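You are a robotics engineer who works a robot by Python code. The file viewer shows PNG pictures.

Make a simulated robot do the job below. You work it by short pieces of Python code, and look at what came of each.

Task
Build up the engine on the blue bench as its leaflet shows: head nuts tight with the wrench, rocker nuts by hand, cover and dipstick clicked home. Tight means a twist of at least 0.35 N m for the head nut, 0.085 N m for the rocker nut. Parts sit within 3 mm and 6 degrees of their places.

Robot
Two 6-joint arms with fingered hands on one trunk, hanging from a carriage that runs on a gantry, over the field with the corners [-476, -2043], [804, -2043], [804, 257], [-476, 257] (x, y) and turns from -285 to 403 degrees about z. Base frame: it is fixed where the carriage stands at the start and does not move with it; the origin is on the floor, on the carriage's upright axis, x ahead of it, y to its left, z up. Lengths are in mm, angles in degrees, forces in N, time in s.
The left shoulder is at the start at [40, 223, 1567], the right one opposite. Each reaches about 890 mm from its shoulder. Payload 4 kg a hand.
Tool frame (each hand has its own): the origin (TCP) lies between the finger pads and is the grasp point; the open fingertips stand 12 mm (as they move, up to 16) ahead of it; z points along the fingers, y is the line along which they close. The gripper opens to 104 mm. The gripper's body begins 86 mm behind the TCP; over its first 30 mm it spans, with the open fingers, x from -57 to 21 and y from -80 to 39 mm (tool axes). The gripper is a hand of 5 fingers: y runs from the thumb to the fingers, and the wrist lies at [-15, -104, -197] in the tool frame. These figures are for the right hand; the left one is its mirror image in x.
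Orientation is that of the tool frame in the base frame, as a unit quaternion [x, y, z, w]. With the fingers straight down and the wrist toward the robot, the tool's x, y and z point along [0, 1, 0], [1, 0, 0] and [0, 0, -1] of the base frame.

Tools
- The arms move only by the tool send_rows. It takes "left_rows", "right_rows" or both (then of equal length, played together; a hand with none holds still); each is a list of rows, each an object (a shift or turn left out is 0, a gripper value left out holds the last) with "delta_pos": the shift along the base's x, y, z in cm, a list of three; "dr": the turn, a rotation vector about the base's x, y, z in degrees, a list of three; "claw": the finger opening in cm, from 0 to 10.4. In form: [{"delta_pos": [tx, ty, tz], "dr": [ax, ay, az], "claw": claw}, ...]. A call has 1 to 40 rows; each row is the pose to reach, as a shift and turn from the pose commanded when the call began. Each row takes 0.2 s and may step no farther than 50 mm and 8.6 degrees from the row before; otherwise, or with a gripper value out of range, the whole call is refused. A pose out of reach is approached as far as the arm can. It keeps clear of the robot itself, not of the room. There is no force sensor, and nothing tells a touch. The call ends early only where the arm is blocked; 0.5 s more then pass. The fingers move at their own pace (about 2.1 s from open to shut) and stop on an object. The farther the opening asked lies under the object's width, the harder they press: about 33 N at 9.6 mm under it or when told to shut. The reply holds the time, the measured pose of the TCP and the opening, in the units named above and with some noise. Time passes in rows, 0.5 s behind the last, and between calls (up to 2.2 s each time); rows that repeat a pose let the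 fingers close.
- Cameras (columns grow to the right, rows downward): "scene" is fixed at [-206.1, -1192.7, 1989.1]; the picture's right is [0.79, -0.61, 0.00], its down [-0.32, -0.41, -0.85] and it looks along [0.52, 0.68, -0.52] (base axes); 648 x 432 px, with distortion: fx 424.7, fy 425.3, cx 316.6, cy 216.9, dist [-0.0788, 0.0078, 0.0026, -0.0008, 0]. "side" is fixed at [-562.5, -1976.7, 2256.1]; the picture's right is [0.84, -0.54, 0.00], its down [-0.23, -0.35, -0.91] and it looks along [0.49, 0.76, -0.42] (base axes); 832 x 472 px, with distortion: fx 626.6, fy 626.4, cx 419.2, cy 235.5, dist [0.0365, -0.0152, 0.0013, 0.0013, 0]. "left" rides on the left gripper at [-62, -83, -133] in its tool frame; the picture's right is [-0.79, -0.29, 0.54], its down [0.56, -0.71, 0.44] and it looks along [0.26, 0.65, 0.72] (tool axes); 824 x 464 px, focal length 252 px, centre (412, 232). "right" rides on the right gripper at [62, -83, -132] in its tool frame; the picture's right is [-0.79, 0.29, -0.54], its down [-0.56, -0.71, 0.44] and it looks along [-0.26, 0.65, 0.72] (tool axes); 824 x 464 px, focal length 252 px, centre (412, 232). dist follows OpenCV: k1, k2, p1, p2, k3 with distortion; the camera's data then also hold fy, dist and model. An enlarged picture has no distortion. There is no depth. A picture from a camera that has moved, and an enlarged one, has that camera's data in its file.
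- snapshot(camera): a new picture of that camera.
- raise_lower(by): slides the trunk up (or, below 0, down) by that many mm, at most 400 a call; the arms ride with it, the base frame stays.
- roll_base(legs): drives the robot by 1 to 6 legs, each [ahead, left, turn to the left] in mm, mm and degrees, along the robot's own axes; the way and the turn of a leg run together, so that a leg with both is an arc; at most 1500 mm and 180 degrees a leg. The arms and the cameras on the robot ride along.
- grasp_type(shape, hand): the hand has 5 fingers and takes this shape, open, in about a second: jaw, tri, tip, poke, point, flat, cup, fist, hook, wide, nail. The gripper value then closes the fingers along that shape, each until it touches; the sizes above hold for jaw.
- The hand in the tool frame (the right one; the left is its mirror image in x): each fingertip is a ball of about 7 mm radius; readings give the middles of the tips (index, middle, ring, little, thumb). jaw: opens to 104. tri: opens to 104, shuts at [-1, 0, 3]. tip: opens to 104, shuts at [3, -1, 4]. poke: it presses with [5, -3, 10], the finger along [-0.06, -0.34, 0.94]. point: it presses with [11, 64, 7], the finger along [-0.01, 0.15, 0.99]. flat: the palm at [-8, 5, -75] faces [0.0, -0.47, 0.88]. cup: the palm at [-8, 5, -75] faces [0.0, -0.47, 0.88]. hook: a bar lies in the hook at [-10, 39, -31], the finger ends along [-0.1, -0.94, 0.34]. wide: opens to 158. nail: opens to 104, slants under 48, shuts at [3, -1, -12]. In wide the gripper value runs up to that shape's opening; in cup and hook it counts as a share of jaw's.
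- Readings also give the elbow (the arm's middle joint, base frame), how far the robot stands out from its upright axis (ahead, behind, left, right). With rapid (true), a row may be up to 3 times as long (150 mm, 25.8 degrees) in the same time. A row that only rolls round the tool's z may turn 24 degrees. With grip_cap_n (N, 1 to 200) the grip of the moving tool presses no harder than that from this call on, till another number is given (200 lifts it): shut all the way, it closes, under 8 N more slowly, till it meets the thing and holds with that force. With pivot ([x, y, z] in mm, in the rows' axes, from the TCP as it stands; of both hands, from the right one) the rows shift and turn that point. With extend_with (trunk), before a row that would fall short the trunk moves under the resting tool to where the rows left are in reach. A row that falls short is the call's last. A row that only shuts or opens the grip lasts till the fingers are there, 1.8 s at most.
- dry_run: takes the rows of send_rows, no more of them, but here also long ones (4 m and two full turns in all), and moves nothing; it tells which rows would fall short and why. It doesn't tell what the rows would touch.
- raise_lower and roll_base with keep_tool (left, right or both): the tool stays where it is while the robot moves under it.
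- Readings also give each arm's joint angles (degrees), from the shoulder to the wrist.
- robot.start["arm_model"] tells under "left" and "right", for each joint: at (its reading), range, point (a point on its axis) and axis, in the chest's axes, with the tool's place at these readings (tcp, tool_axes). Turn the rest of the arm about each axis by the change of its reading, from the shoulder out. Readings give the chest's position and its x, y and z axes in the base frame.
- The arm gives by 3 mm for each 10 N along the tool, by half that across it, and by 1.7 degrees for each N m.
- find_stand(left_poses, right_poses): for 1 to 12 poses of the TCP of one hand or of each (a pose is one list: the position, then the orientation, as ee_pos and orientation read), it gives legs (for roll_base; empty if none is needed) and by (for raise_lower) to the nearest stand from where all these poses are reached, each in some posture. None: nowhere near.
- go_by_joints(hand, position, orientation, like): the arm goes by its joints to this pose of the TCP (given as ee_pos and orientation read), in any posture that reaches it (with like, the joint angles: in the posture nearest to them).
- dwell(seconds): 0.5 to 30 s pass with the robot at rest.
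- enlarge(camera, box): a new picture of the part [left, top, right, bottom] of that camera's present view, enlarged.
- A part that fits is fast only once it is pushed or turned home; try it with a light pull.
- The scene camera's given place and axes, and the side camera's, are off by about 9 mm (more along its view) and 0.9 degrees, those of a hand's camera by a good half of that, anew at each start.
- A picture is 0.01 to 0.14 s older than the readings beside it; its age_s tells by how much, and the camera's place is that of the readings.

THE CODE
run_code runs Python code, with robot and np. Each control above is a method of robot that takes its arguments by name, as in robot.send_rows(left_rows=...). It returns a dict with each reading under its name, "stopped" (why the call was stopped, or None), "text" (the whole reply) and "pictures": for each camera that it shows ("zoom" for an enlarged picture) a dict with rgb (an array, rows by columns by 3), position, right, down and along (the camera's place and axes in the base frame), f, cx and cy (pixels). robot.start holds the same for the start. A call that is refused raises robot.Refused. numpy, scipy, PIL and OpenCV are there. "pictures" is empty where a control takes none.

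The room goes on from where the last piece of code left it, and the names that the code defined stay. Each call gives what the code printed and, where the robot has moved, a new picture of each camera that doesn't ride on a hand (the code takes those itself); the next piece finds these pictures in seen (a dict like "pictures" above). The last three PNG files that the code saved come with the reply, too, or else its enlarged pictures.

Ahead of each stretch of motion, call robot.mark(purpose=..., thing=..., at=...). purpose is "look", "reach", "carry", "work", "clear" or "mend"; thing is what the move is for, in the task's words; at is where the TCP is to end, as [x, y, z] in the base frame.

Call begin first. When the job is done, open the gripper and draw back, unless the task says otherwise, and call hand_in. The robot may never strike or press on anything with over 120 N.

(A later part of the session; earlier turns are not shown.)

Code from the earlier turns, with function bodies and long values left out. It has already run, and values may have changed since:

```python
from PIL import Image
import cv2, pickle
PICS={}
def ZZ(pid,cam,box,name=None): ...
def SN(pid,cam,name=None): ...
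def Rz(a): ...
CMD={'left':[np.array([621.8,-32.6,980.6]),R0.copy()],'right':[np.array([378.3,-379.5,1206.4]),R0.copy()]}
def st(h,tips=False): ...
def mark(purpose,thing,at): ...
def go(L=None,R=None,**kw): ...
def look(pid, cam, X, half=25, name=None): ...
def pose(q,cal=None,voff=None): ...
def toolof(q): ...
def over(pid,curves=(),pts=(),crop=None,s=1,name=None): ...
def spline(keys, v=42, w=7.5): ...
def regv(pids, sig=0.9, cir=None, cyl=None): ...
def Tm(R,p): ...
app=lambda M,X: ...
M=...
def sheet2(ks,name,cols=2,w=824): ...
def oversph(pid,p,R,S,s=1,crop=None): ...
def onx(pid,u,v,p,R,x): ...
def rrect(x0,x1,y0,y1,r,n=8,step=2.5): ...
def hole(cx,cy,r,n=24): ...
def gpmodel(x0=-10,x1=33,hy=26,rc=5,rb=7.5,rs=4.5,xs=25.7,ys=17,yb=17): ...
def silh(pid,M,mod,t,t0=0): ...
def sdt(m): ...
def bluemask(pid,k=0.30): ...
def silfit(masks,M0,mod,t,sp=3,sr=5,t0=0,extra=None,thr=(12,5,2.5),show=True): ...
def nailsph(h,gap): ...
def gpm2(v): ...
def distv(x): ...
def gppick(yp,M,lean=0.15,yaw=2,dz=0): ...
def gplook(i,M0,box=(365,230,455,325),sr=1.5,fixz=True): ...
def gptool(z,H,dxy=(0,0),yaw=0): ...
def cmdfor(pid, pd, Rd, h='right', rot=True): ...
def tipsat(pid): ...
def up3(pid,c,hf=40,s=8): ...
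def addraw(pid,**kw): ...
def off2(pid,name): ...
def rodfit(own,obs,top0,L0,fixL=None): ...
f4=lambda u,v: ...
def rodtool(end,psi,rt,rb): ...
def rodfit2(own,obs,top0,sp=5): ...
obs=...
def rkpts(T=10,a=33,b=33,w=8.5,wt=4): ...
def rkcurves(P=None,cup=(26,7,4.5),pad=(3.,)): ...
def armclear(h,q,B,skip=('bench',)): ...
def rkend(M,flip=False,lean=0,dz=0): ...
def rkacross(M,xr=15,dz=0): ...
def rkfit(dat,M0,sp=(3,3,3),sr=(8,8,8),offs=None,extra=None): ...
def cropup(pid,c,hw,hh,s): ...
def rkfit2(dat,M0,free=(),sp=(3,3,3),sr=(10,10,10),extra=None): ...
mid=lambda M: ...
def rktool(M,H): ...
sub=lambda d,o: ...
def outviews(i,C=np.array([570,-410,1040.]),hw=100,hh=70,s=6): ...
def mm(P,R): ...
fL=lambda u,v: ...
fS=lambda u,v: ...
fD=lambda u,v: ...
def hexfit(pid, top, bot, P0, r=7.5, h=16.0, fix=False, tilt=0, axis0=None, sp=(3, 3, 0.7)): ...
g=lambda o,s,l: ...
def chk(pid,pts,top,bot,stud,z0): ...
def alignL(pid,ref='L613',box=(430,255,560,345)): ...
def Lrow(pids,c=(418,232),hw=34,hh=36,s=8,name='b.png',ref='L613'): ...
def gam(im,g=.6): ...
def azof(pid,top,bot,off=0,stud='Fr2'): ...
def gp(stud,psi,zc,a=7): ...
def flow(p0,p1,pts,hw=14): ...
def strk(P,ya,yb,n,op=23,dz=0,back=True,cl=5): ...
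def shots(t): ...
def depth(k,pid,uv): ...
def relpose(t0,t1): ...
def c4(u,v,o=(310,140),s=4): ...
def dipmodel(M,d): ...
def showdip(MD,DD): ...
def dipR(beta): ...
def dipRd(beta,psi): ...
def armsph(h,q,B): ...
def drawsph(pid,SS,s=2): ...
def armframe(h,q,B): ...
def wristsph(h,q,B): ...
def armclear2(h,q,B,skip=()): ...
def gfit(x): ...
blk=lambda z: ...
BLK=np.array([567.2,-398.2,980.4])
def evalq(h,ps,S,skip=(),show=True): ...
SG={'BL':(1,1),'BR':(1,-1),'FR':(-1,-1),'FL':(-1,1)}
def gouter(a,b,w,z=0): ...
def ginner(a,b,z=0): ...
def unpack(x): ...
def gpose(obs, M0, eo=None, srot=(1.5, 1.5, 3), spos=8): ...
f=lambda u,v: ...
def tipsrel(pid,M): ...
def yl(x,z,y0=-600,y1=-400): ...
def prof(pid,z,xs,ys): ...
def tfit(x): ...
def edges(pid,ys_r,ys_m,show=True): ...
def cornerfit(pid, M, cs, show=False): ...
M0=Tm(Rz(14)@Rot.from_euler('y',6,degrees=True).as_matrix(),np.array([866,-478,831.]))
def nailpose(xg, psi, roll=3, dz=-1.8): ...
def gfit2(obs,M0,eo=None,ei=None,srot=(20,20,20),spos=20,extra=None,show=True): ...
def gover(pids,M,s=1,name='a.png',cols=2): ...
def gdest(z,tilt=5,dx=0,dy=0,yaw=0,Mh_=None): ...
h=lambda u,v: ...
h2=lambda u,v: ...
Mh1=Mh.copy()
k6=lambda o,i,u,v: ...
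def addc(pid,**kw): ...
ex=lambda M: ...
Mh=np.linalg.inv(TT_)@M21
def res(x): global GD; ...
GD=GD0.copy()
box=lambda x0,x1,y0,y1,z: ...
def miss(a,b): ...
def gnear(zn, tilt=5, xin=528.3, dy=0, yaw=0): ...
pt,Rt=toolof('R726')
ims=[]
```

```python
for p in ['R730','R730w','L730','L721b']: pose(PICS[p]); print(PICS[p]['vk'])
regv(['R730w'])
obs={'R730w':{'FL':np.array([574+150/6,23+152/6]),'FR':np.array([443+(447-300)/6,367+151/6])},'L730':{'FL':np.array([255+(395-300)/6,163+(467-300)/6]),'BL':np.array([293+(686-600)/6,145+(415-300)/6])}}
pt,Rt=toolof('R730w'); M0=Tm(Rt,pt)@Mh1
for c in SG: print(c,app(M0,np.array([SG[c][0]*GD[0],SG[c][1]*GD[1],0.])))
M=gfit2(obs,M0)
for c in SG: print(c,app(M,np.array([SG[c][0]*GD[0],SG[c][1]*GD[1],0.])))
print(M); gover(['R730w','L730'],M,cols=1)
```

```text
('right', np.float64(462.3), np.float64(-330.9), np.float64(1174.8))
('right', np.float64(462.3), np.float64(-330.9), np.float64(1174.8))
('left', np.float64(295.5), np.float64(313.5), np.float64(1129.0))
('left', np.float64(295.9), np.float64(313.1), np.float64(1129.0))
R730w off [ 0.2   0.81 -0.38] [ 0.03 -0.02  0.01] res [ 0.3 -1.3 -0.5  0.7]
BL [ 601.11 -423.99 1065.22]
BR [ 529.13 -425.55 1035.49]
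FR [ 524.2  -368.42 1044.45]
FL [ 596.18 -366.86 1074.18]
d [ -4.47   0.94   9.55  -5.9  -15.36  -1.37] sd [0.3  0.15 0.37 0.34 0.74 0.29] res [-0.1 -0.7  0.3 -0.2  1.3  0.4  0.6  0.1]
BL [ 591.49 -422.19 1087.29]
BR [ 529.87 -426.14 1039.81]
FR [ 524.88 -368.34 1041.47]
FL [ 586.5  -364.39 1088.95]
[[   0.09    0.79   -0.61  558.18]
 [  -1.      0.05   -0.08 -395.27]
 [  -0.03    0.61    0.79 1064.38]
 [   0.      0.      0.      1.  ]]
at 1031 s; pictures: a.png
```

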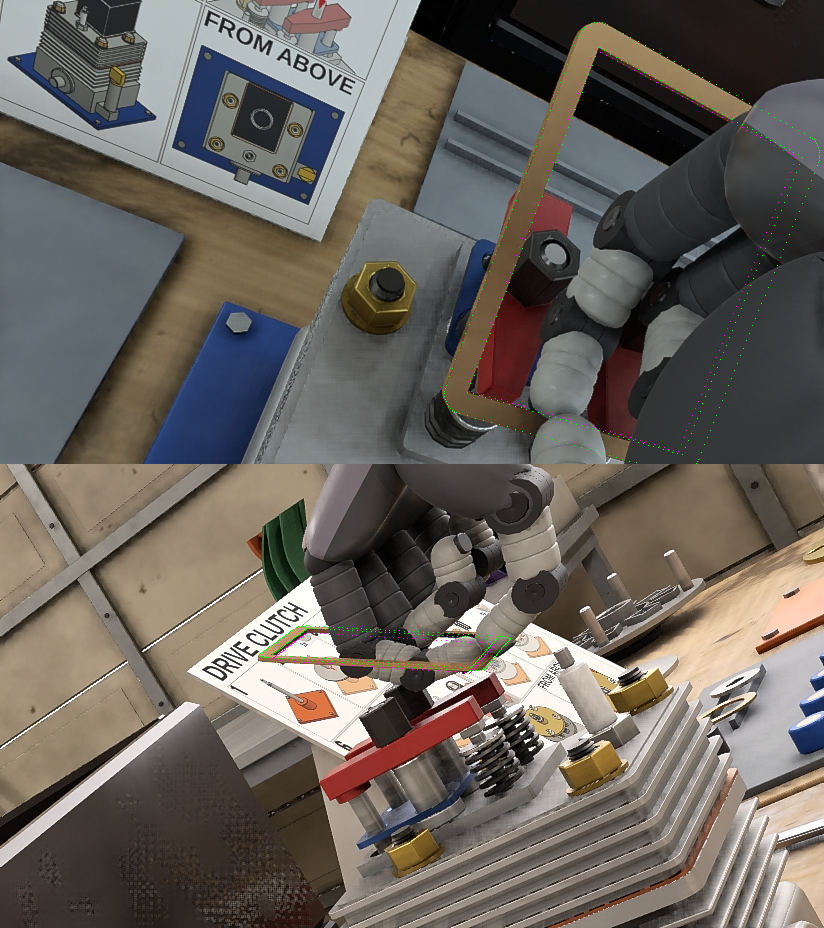

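```python
pt,Rt=toolof('R730w'); Mh_old=Mh.copy(); Mh=np.linalg.inv(Tm(Rt,pt))@M; print(Mh)
def gclear(p,R,gap=2):
    S=nailsph('right',gap); X=p+S[:,:3]@R.T; out=[]
    for nm,c,r,zt in [('n1',(567.8,-381.2),9.5,1044),('n2',(567.8,-415.2),9.5,1044),('plug',(503.7,-397.3),6,1026)]:
        dr=np.maximum(np.hypot(X[:,0]-c[0],X[:,1]-c[1])-r,0); dz=np.maximum(X[:,2]-zt,0); out.append(round((np.hypot(dr,dz)-S[:,3]).min(),1))
    dx=np.maximum(np.maximum(535-X[:,0],X[:,0]-601),0); dy=np.maximum(np.maximum(-424-X[:,1],X[:,1]+372),0); dz=np.maximum(X[:,2]-1030,0)
    out.append(round((np.sqrt(dx**2+dy**2+dz**2)-S[:,3]).min(),1)); return out
print('now',gclear(pt,Rt),gclear(pt,Rt,18))
for tl in (-37,-25,-15,-8,0):
    for zn in (1044,1048,1052,1056):
        p,R=gnear(zn,tl); print(tl,zn,p.round(1),gclear(p,R),gclear(p,R,18))
```

```text
[[ -0.96   0.25  -0.12   6.13]
 [  0.26   0.73  -0.63  29.75]
 [ -0.07  -0.64  -0.77 -33.63]
 [  0.     0.     0.     1.  ]]
now [np.float64(3.6), np.float64(6.5), np.float64(14.1), np.float64(6.8)] [np.float64(-0.2), np.float64(6.5), np.float64(12.9), np.float64(6.3)]
-37 1044 [ 527.5 -393.8 1035.6] [np.float64(5.8), np.float64(10.0), np.float64(17.7), np.float64(9.8)] [np.float64(3.5), np.float64(6.7), np.float64(16.5), np.float64(9.3)]
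-37 1048 [ 527.5 -393.8 1039.6] [np.float64(8.9), np.float64(13.5), np.float64(21.6), np.float64(13.8)] [np.float64(6.3), np.float64(9.5), np.float64(20.3), np.float64(13.3)]
-37 1052 [ 527.5 -393.8 1043.6] [np.float64(12.3), np.float64(16.3), np.float64(25.5), np.float64(17.8)] [np.float64(9.3), np.float64(12.7), np.float64(24.3), np.float64(17.3)]
-37 1056 [ 527.5 -393.8 1047.6] [np.float64(15.9), np.float64(19.4), np.float64(29.3), np.float64(21.8)] [np.float64(12.7), np.float64(16.1), np.float64(28.2), np.float64(21.3)]
-25 1044 [ 525.7 -393.8 1035.9] [np.float64(1.7), np.float64(3.1), np.float64(20.0), np.float64(7.5)] [np.float64(-1.3), np.float64(2.8), np.float64(19.6), np.float64(5.4)]
-25 1048 [ 525.7 -393.8 1039.9] [np.float64(4.1), np.float64(7.1), np.float64(23.5), np.float64(11.5)] [np.float64(0.9), np.float64(4.7), np.float64(23.4), np.float64(9.4)]
-25 1052 [ 525.7 -393.8 1043.9] [np.float64(7.1), np.float64(11.1), np.float64(27.1), np.float64(15.5)] [np.float64(4.1), np.float64(7.1), np.float64(27.3), np.float64(13.4)]
-25 1056 [ 525.7 -393.8 1047.9] [np.float64(10.6), np.float64(14.7), np.float64(30.9), np.float64(19.5)] [np.float64(7.7), np.float64(10.1), np.float64(31.2), np.float64(17.4)]
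-15 1044 [ 524.4 -393.8 1036.5] [np.float64(-2.2), np.float64(-3.2), np.float64(21.3), np.float64(5.6)] [np.float64(-2.0), np.float64(-3.2), np.float64(22.0), np.float64(2.2)]
-15 1048 [ 524.4 -393.8 1040.5] [np.float64(0.3), np.float64(0.8), np.float64(24.8), np.float64(9.6)] [np.float64(-1.7), np.float64(0.8), np.float64(25.9), np.float64(6.2)]
-15 1052 [ 524.4 -393.8 1044.5] [np.float64(3.4), np.float64(4.8), np.float64(28.4), np.float64(13.6)] [np.float64(-0.2), np.float64(3.4), np.float64(29.7), np.float64(10.2)]
-15 1056 [ 524.4 -393.8 1048.5] [np.float64(6.5), np.float64(8.8), np.float64(32.1), np.float64(17.6)] [np.float64(2.6), np.float64(5.9), np.float64(33.6), np.float64(14.2)]
-8 1044 [ 523.5 -393.8 1037. ] [np.float64(-2.6), np.float64(-7.6), np.float64(22.1), np.float64(2.5)] [np.float64(-2.0), np.float64(-7.6), np.float64(23.7), np.float64(-1.5)]
-8 1048 [ 523.5 -393.8 1041. ] [np.float64(-2.2), np.float64(-3.6), np.float64(25.6), np.float64(6.5)] [np.float64(-2.0), np.float64(-3.6), np.float64(27.5), np.float64(2.5)]
-8 1052 [ 523.5 -393.8 1045. ] [np.float64(0.2), np.float64(0.4), np.float64(29.2), np.float64(10.5)] [np.float64(-1.5), np.float64(0.4), np.float64(31.3), np.float64(6.5)]
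-8 1056 [ 523.5 -393.8 1049. ] [np.float64(3.5), np.float64(4.4), np.float64(32.9), np.float64(14.5)] [np.float64(-0.0), np.float64(2.9), np.float64(35.2), np.float64(10.5)]
0 1044 [ 522.6 -393.8 1037.8] [np.float64(-2.6), np.float64(-8.5), np.float64(23.1), np.float64(-1.1)] [np.float64(-1.9), np.float64(-8.5), np.float64(25.4), np.float64(-5.9)]
0 1048 [ 522.6 -393.8 1041.8] [np.float64(-2.6), np.float64(-8.5), np.float64(26.5), np.float64(2.9)] [np.float64(-1.9), np.float64(-8.5), np.float64(29.2), np.float64(-1.9)]
0 1052 [ 522.6 -393.8 1045.8] [np.float64(-2.2), np.float64(-4.7), np.float64(29.7), np.float64(6.9)] [np.float64(-1.9), np.float64(-4.7), np.float64(31.8), np.float64(2.1)]
0 1056 [ 522.6 -393.8 1049.8] [np.float64(-0.2), np.float64(-0.7), np.float64(32.2), np.float64(10.9)] [np.float64(-1.8), np.float64(-0.7), np.float64(33.7), np.float64(6.1)]
at 1031 s; pictures: none, as the robot has not moved
```

```python
p1,R1=gnear(1054,-24); pc,Rc=cmdfor('R730w',p1,R1); print(pc,CMD['right'][0])
mark('carry','cover gasket',pc)
rows=spline([(CMD['right'][0],CMD['right'][1]),(pc,Rc)],v=3.5,w=3.5); print(len(rows))
r=go(R=rows); st('right')
SN('R731','right'); ZZ('R731w','right',[215,120,515,289],'a.png'); look('L731','left',[560,-398,1040],half=45,name='b.png')
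```

```text
[ 526.15 -394.82 1046.38] [ 526.78 -393.71 1032.74]
5
right t 1032.6 pos [ 526.6 -392.7 1045.6] yaw -16.4 err [ 0.45  2.12 -0.78] [-0.16 -0.02 -0.18] gap 0.3 q [-7, 12, 0, 117, 2, -92, 29]
right t 1032.6 pos [ 526.6 -392.7 1045.6] yaw -16.4 err [ 0.45  2.12 -0.78] [-0.16 -0.02 -0.18] gap 0.3 q [-7, 12, 0, 117, 2, -92, 29]
at 1033 s; pictures: scene, side, a.png, b.png
```

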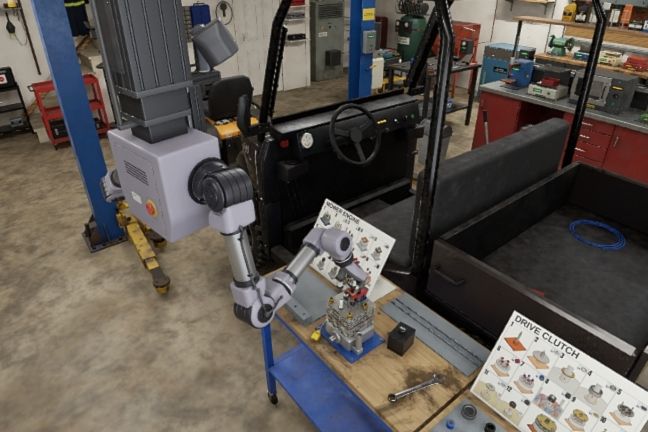

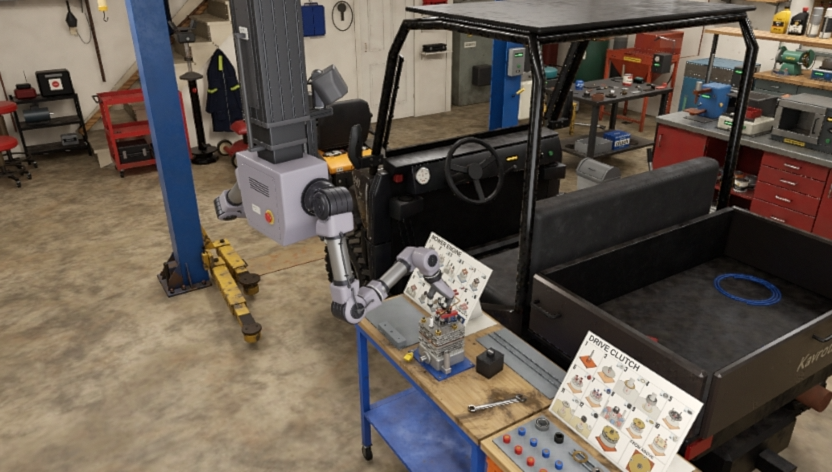

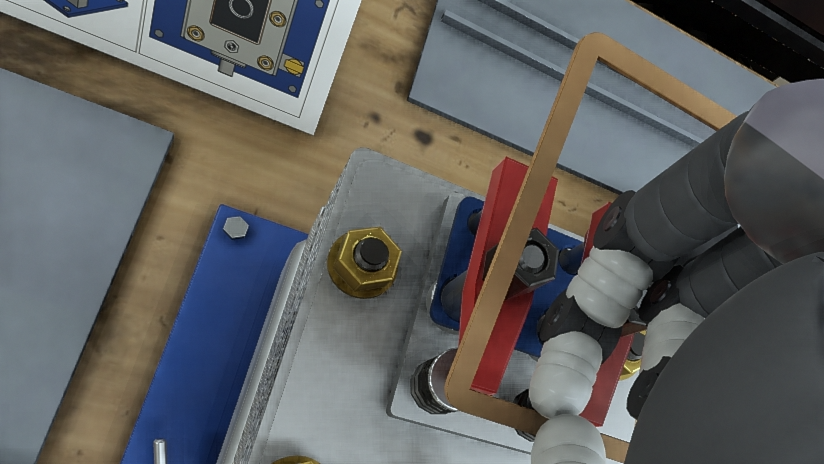

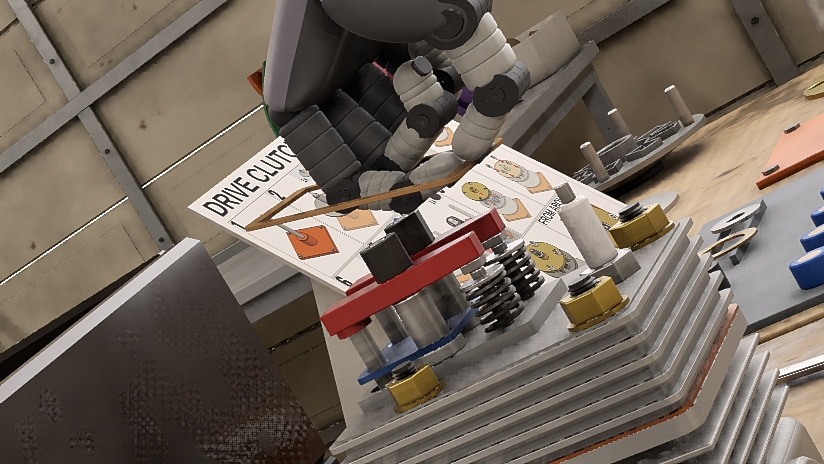

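```python
def crops(l,name='a.png',cols=3,h=25,s=6):
    ims=[];os=[]
    for pid,c in l:
        im,o=cropup(pid,c,h,h,s); ims.append(im); os.append(o); print(pid,o)
    while len(ims)%cols: ims.append(ims[0]*0)
    Image.fromarray(np.vstack([np.hstack(ims[i:i+cols]) for i in range(0,len(ims),cols)])).save(name)
    global CR; CR=(os,cols,2*h*s,s); return os
def cp(u,v):
    os,cols,w,s=CR; i=int(v//w)*cols+int(u//w); return np.array([os[i][0]+(u%w)/s,os[i][1]+(v%w)/s])
ZZ('R731v','right',[215,190,515,359],'b.png')
crops([('R731w',(599,58)),('R731w',(470,390)),('R731w',(372,250)),('R731w',(533,257)),('L731',(258,220)),('L731',(485,158))])
```

```text
R731w [574  33]
R731w [445 365]
R731w [347 225]
R731w [508 232]
L731 [233 195]
L731 [460 133]
at 1033 s; pictures: b.png, a.png
```

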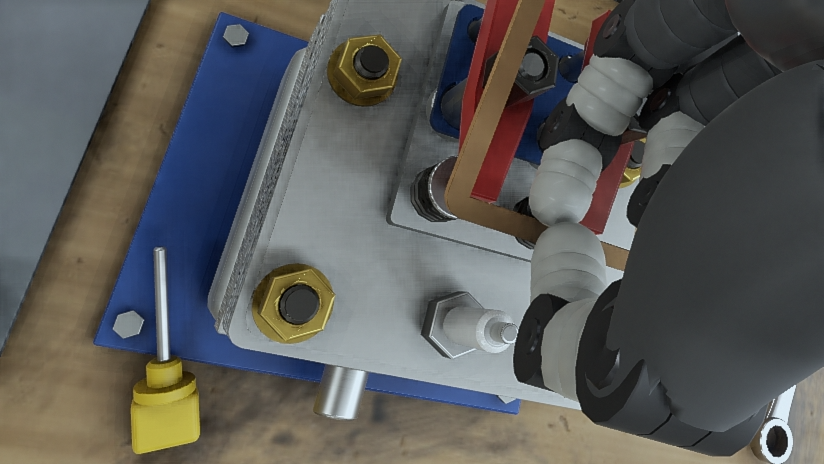

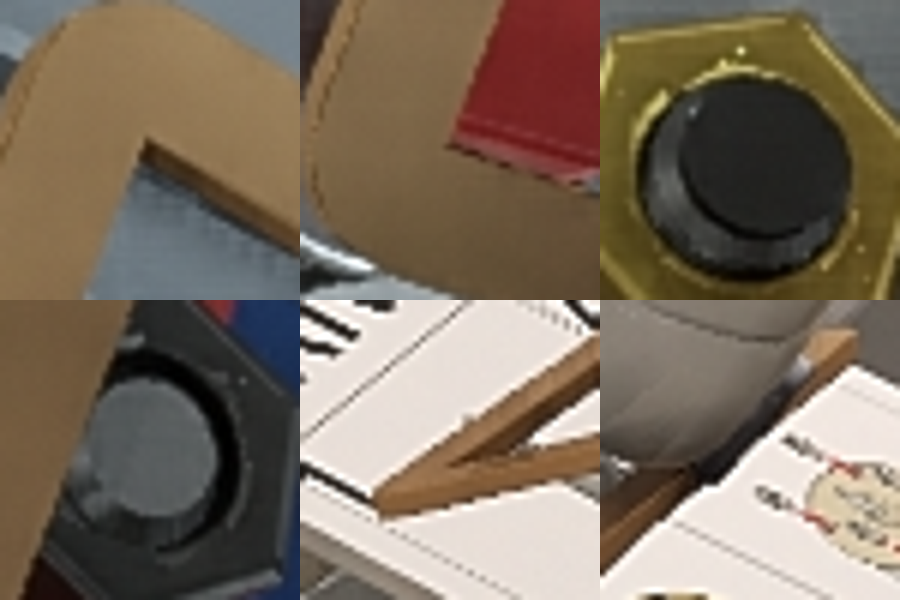

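```python
addc('R731w',sB=cp(765,157),Fr1=cp(152,447)); addc('R731v',sA=(301.5,304.5))
regv(['R731w','R731v'])
obs={'R731w':{'FL':cp(148,139),'FR':cp(447,146)},'L731':{'FL':cp(440,465)}}
pt,Rt=toolof('R731w'); M0=Tm(Rt,pt)@Mh
M=gfit2(obs,M0,eo={'R731w':[(727,104.5)],'R731v':[(620,269.5)]})
def gshow(M):
    C={c:app(M,np.array([SG[c][0]*GD[0],SG[c][1]*GD[1],0.])) for c in SG}
    for c in SG: print(c,C[c])
    print('tilt up %.1f roll %.1f yaw(long) %.1f yaw(short) %.1f'%(np.degrees(np.arcsin(M[2,1])),np.degrees(np.arcsin(M[2,0])),np.degrees(np.arctan2(M[1,1],M[0,1])),np.degrees(np.arctan2(M[0,0],-M[1,0]))),'near mid',(C['FR']+C['BR'])/2,'far mid',(C['FL']+C['BL'])/2)
gshow(M); gover(['R731w','L731'],M,cols=1)
```

```text
R731w off [ 0.61  0.52 -0.54] [ 0.03 -0.04  0.01] res [-0.1 -1.3 -0.4  1.2  0.3 -0.3]
d [ 0.68 -1.27 -3.02  1.46  2.51 -0.85] sd [0.2  0.16 0.45 0.85 0.58 0.39] res [ 1.3 -1.2 -1.2  1.8  1.5  1.8 -0.7  1.1]
BL [ 601.24 -430.32 1078.09]
BR [ 528.6  -428.22 1050.05]
FR [ 529.72 -370.21 1051.5 ]
FL [ 602.36 -372.31 1079.54]
tilt up 21.1 roll -1.4 yaw(long) -1.7 yaw(short) -1.1 near mid [ 529.16 -399.21 1050.78] far mid [ 601.8  -401.32 1078.81]
at 1033 s; pictures: a.png
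```

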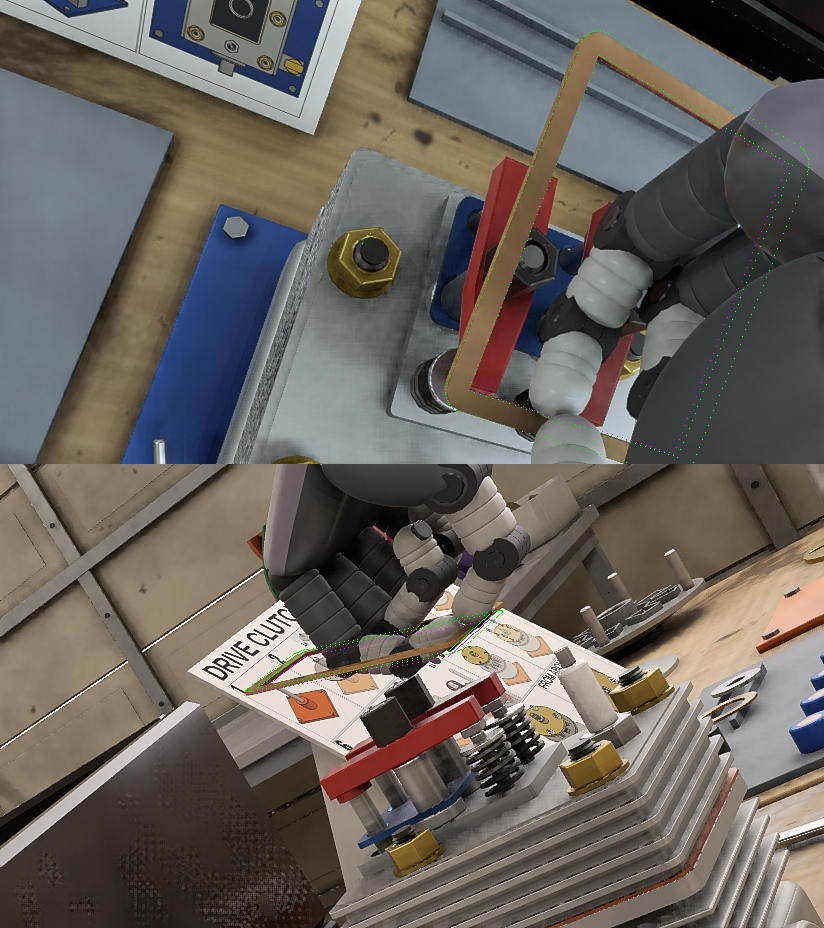

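```python
Mh=np.linalg.inv(Tm(Rt,pt))@M
for tl,zn in [(-11,1052),(-11,1054),(-11,1055)]:
    p1,R1=gnear(zn,tl,528.4); print(p1,gclear(p1,R1),gclear(p1,R1,12),gclear(p1,R1,18))
p1,R1=gnear(1054,-11,528.4); pc,Rc=cmdfor('R731w',p1,R1); print(pc,CMD['right'][0])
mark('carry','cover gasket',pc)
rows=spline([(CMD['right'][0],CMD['right'][1]),(pc,Rc)],v=3.5,w=3.5); print(len(rows))
r=go(R=rows)
SN('R732','right'); ZZ('R732w','right',[215,120,515,289],'a.png'); look('L732','left',[560,-398,1040],half=45,name='b.png'); ZZ('R732v','right',[215,190,515,359],'c.png')
```

```text
[ 524.41 -393.62 1045.94] [np.float64(3.3), np.float64(5.7), np.float64(29.9), np.float64(14.4)] [np.float64(0.6), np.float64(5.7), np.float64(30.6), np.float64(12.3)] [np.float64(-0.6), np.float64(4.5), np.float64(31.4), np.float64(11.0)]
[ 524.41 -393.62 1047.94] [np.float64(4.9), np.float64(7.7), np.float64(31.7), np.float64(16.4)] [np.float64(2.2), np.float64(7.2), np.float64(32.5), np.float64(14.3)] [np.float64(0.9), np.float64(5.8), np.float64(33.3), np.float64(13.0)]
[ 524.41 -393.62 1048.94] [np.float64(5.7), np.float64(8.7), np.float64(32.6), np.float64(17.4)] [np.float64(3.0), np.float64(7.9), np.float64(33.5), np.float64(15.3)] [np.float64(1.7), np.float64(6.3), np.float64(34.3), np.float64(14.0)]
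[ 524.17 -394.03 1050.09] [ 526.15 -394.82 1046.38]
3
right t 1033.6 pos [ 524.4 -394.3 1048.2] yaw -16.3 err [ 0.23 -0.27 -1.89] [0.12 0.33 0.27] gap 0.3 q [0, 11, 0, 112, 3, -104, 25]
at 1034 s; pictures: scene, side, a.png, b.png, c.png
```

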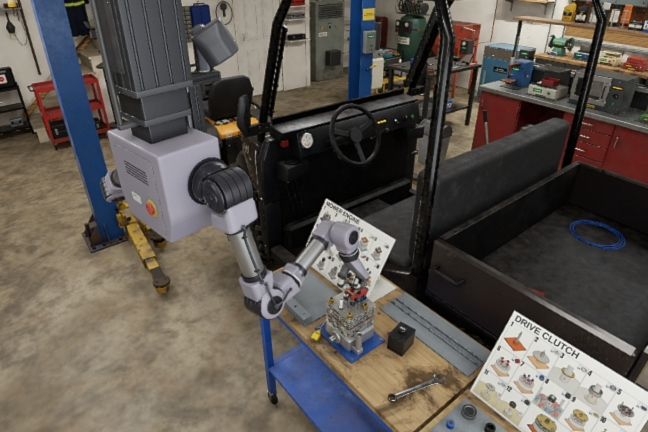

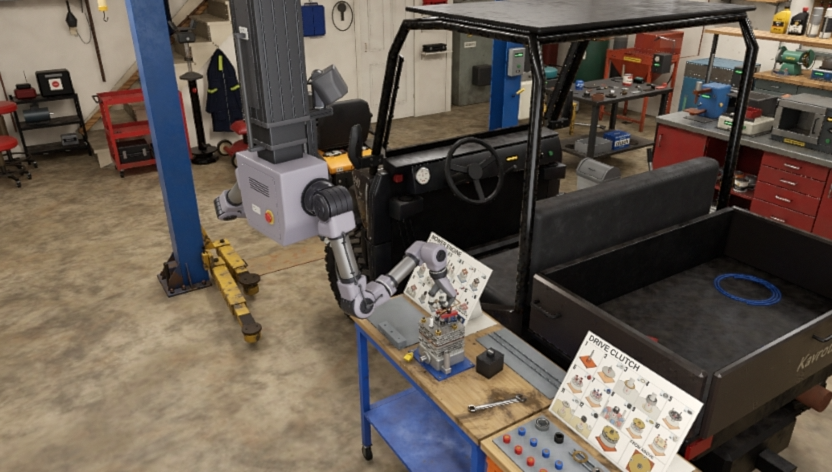

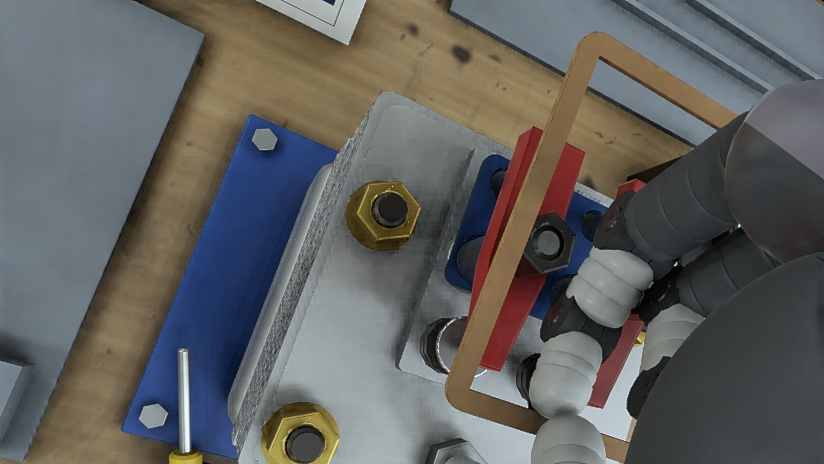

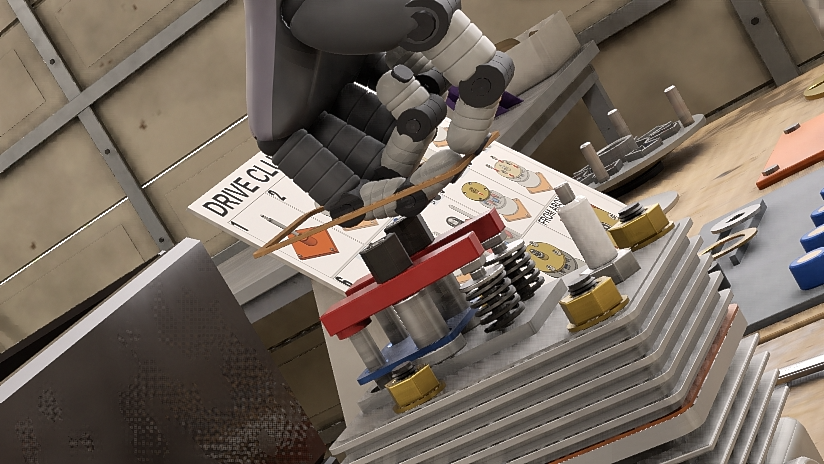

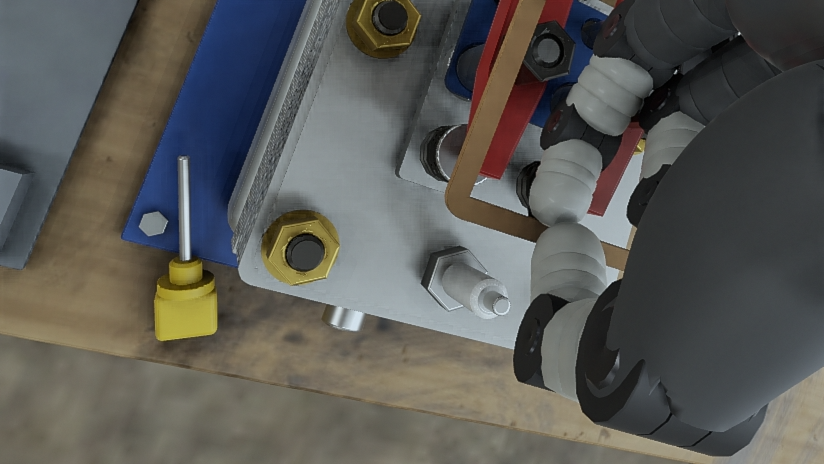

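```python
crops([('R732w',(599,58)),('R732w',(470,390)),('R732w',(391,209)),('R732w',(547,242)),('L732',(268,246)),('R732v',(307,254)),('R732v',(501,305)),('R732v',(620,257)),('R732w',(720,120))])
```

```text
R732w [574  33]
R732w [445 365]
R732w [366 184]
R732w [522 217]
L732 [243 221]
R732v [282 229]
R732v [476 280]
R732v [595 232]
R732w [695  95]
at 1034 s; pictures: a.png
```

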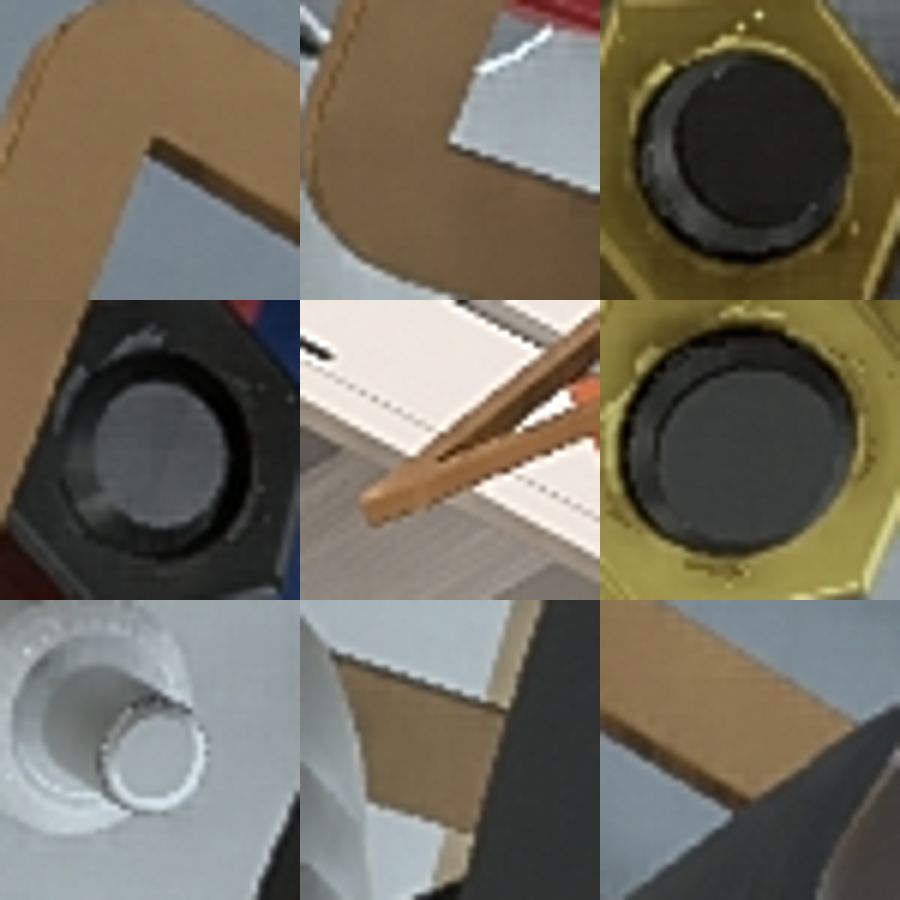

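```python
addc('R732w',sB=cp(762,143),Fr1=cp(160,454)); addc('R732v',sA=cp(748,457),Fplug=cp(155,762))
regv(['R732w','R732v'])
obs={'R732w':{'FL':cp(153,137),'FR':cp(448,143)},'L732':{'FL':cp(425,462)}}
pt,Rt=toolof('R732w'); M0=Tm(Rt,pt)@Mh
M=gfit2(obs,M0,eo={'R732w':[cp(800,685)],'R732v':[cp(440,825)]},ei={'R732v':[cp(440,690)],'R732w':[cp(700,765)]})
gshow(M); gover(['R732w','L732'],M,cols=1); print(pt,gclear(pt,Rt),gclear(pt,Rt,12))
```

```text
R732w off [ 0.03 -0.61 -1.72] [-0.02 -0.04 -0.03] res [ 0.3 -0.6 -0.3  1.3  2.2 -0.9 -1.2  0.3]
d [ 0.04  0.08 -0.5   1.95  1.14 -0.21] sd [0.11 0.16 0.39 0.7  0.52 0.23] res [ 1.5 -0.8 -1.4  2.2  0.3  2.1 -0.7  0.8  0.4  0.1]
BL [ 604.3  -427.72 1066.48]
BR [ 527.55 -427.13 1053.24]
FR [ 527.62 -369.13 1055.38]
FL [ 604.37 -369.72 1068.63]
tilt up 9.8 roll -2.1 yaw(long) -0.4 yaw(short) -0.1 near mid [ 527.58 -398.13 1054.31] far mid [ 604.34 -398.72 1067.56]
[ 523.67 -394.01 1048.  ] [np.float64(5.4), np.float64(7.6), np.float64(31.5), np.float64(16.4)] [np.float64(2.6), np.float64(7.1), np.float64(32.4), np.float64(14.3)]
at 1034 s; pictures: a.png
```

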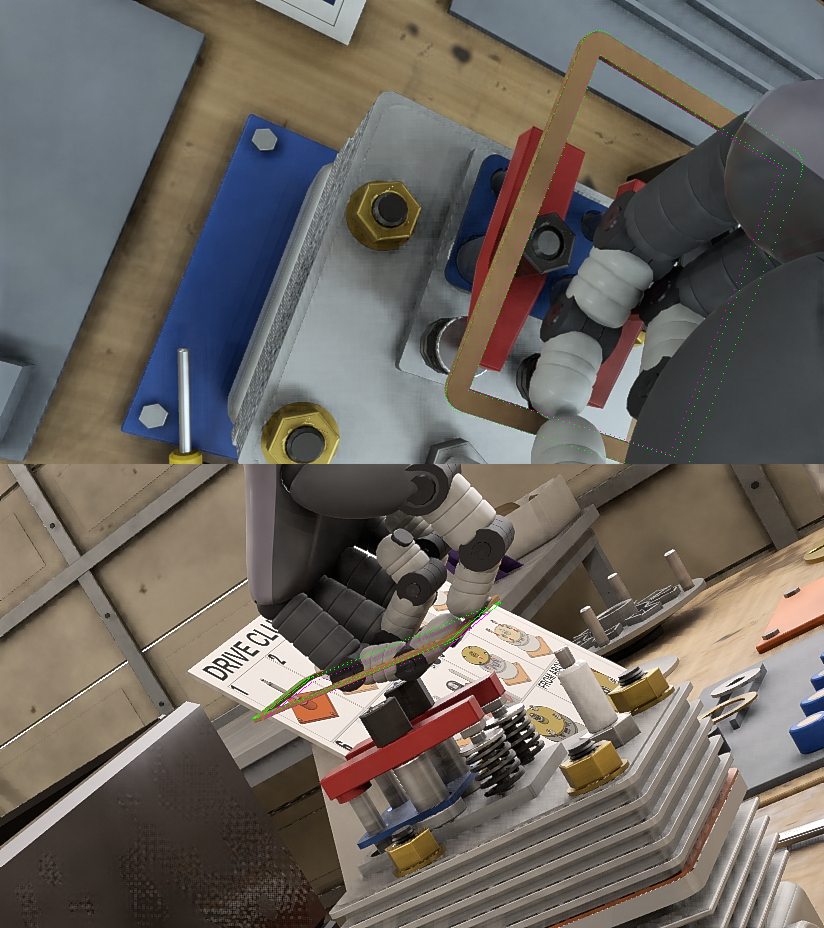

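```python
mark('clear','cover gasket',CMD['right'][0])
p,R=CMD['right']
r=go(R=[(p,R,14)])
SN('R733','right'); ZZ('R733w','right',[215,120,515,289],'a.png'); look('L733','left',[560,-398,1010],half=45,name='b.png'); ZZ('R733v','right',[215,190,515,359],'c.png')
```

```text
right t 1034.9 pos [ 524.1 -394.4 1048.1] yaw -16.2 err [-0.07 -0.37 -1.99] [0.05 0.24 0.38] gap 13.3 q [0, 11, 0, 112, 3, -104, 25]
at 1035 s; pictures: scene, side, a.png, b.png, c.png
```

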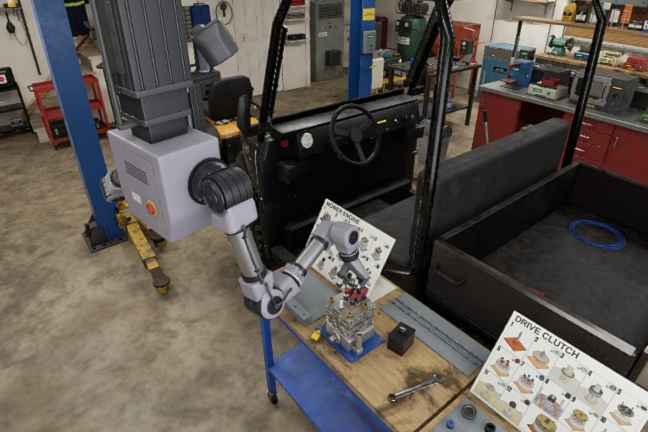

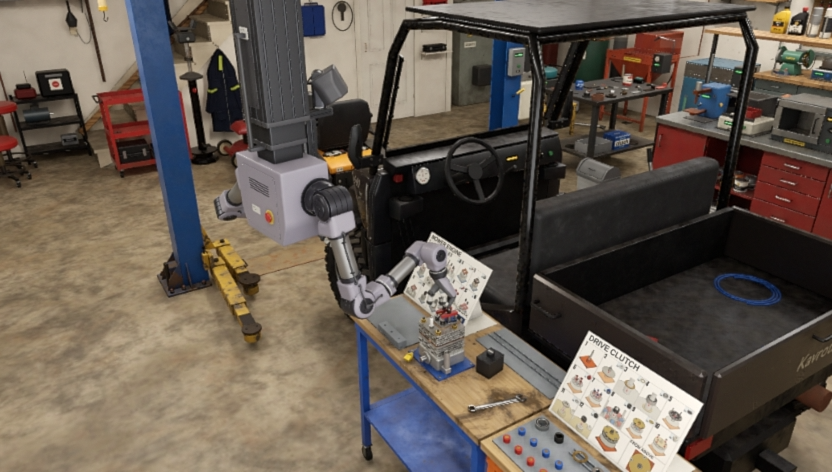

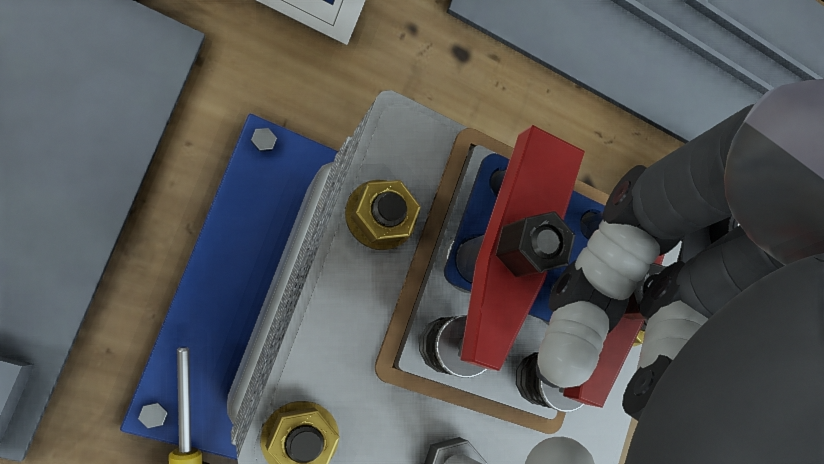

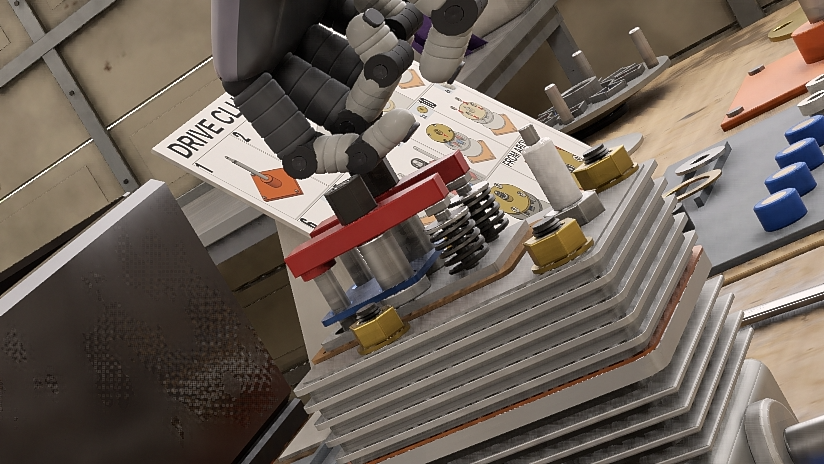

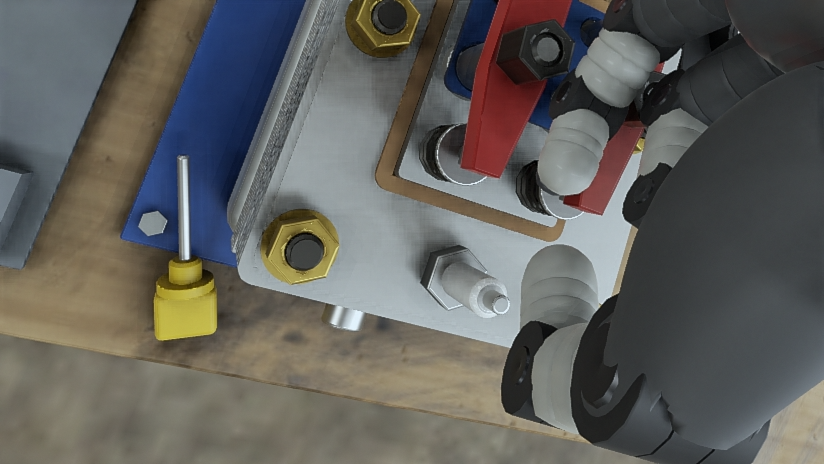

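```python
Mg=Tm(Rz(-90),np.array([BLK[0],BLK[1],982.4]))
ZZ('R733a','right',[345,145,485,224]); ZZ('R733b','right',[325,235,465,314])
for p in ['R733a','R733b','R733w']: pose(PICS[p]); print(PICS[p]['vk'])
print(PICS['R732w']['vk'])
addc('R733w',sB=(392.7,207.3),Fr1=(548.3,242.3)); addc('R733v',sA=(306.5,253.5),Fplug=(501.5,306.5)); regv(['R733w','R733v'])
gover(['R733a','R733b'],Mg,cols=1,name='a.png')
im=over('L733',[(app(Mg,gouter(*GD)),(0,255,0))],s=1); im=np.array(im)[200:400,280:600]; im0=PICS['L733']['rgb'][200:400,280:600]
Image.fromarray(cv2.resize(np.vstack([im,im0]),None,fx=3,fy=3,interpolation=cv2.INTER_CUBIC)).save('b.png')
look('S733','scene',[567,-398,990],half=60,name='c.png')
```

```text
('right', np.float64(525.9), np.float64(-318.6), np.float64(1199.8))
('right', np.float64(525.9), np.float64(-318.6), np.float64(1199.8))
('right', np.float64(525.9), np.float64(-318.6), np.float64(1199.8))
('right', np.float64(526.2), np.float64(-318.6), np.float64(1199.9))
R733w off [ 0.1  -0.65 -1.46] [-0.02 -0.03 -0.02] res [ 0.3 -0.6 -0.3  1.   2.2 -0.2 -1.1 -0. ]
at 1035 s; pictures: a.png, b.png, c.png
```

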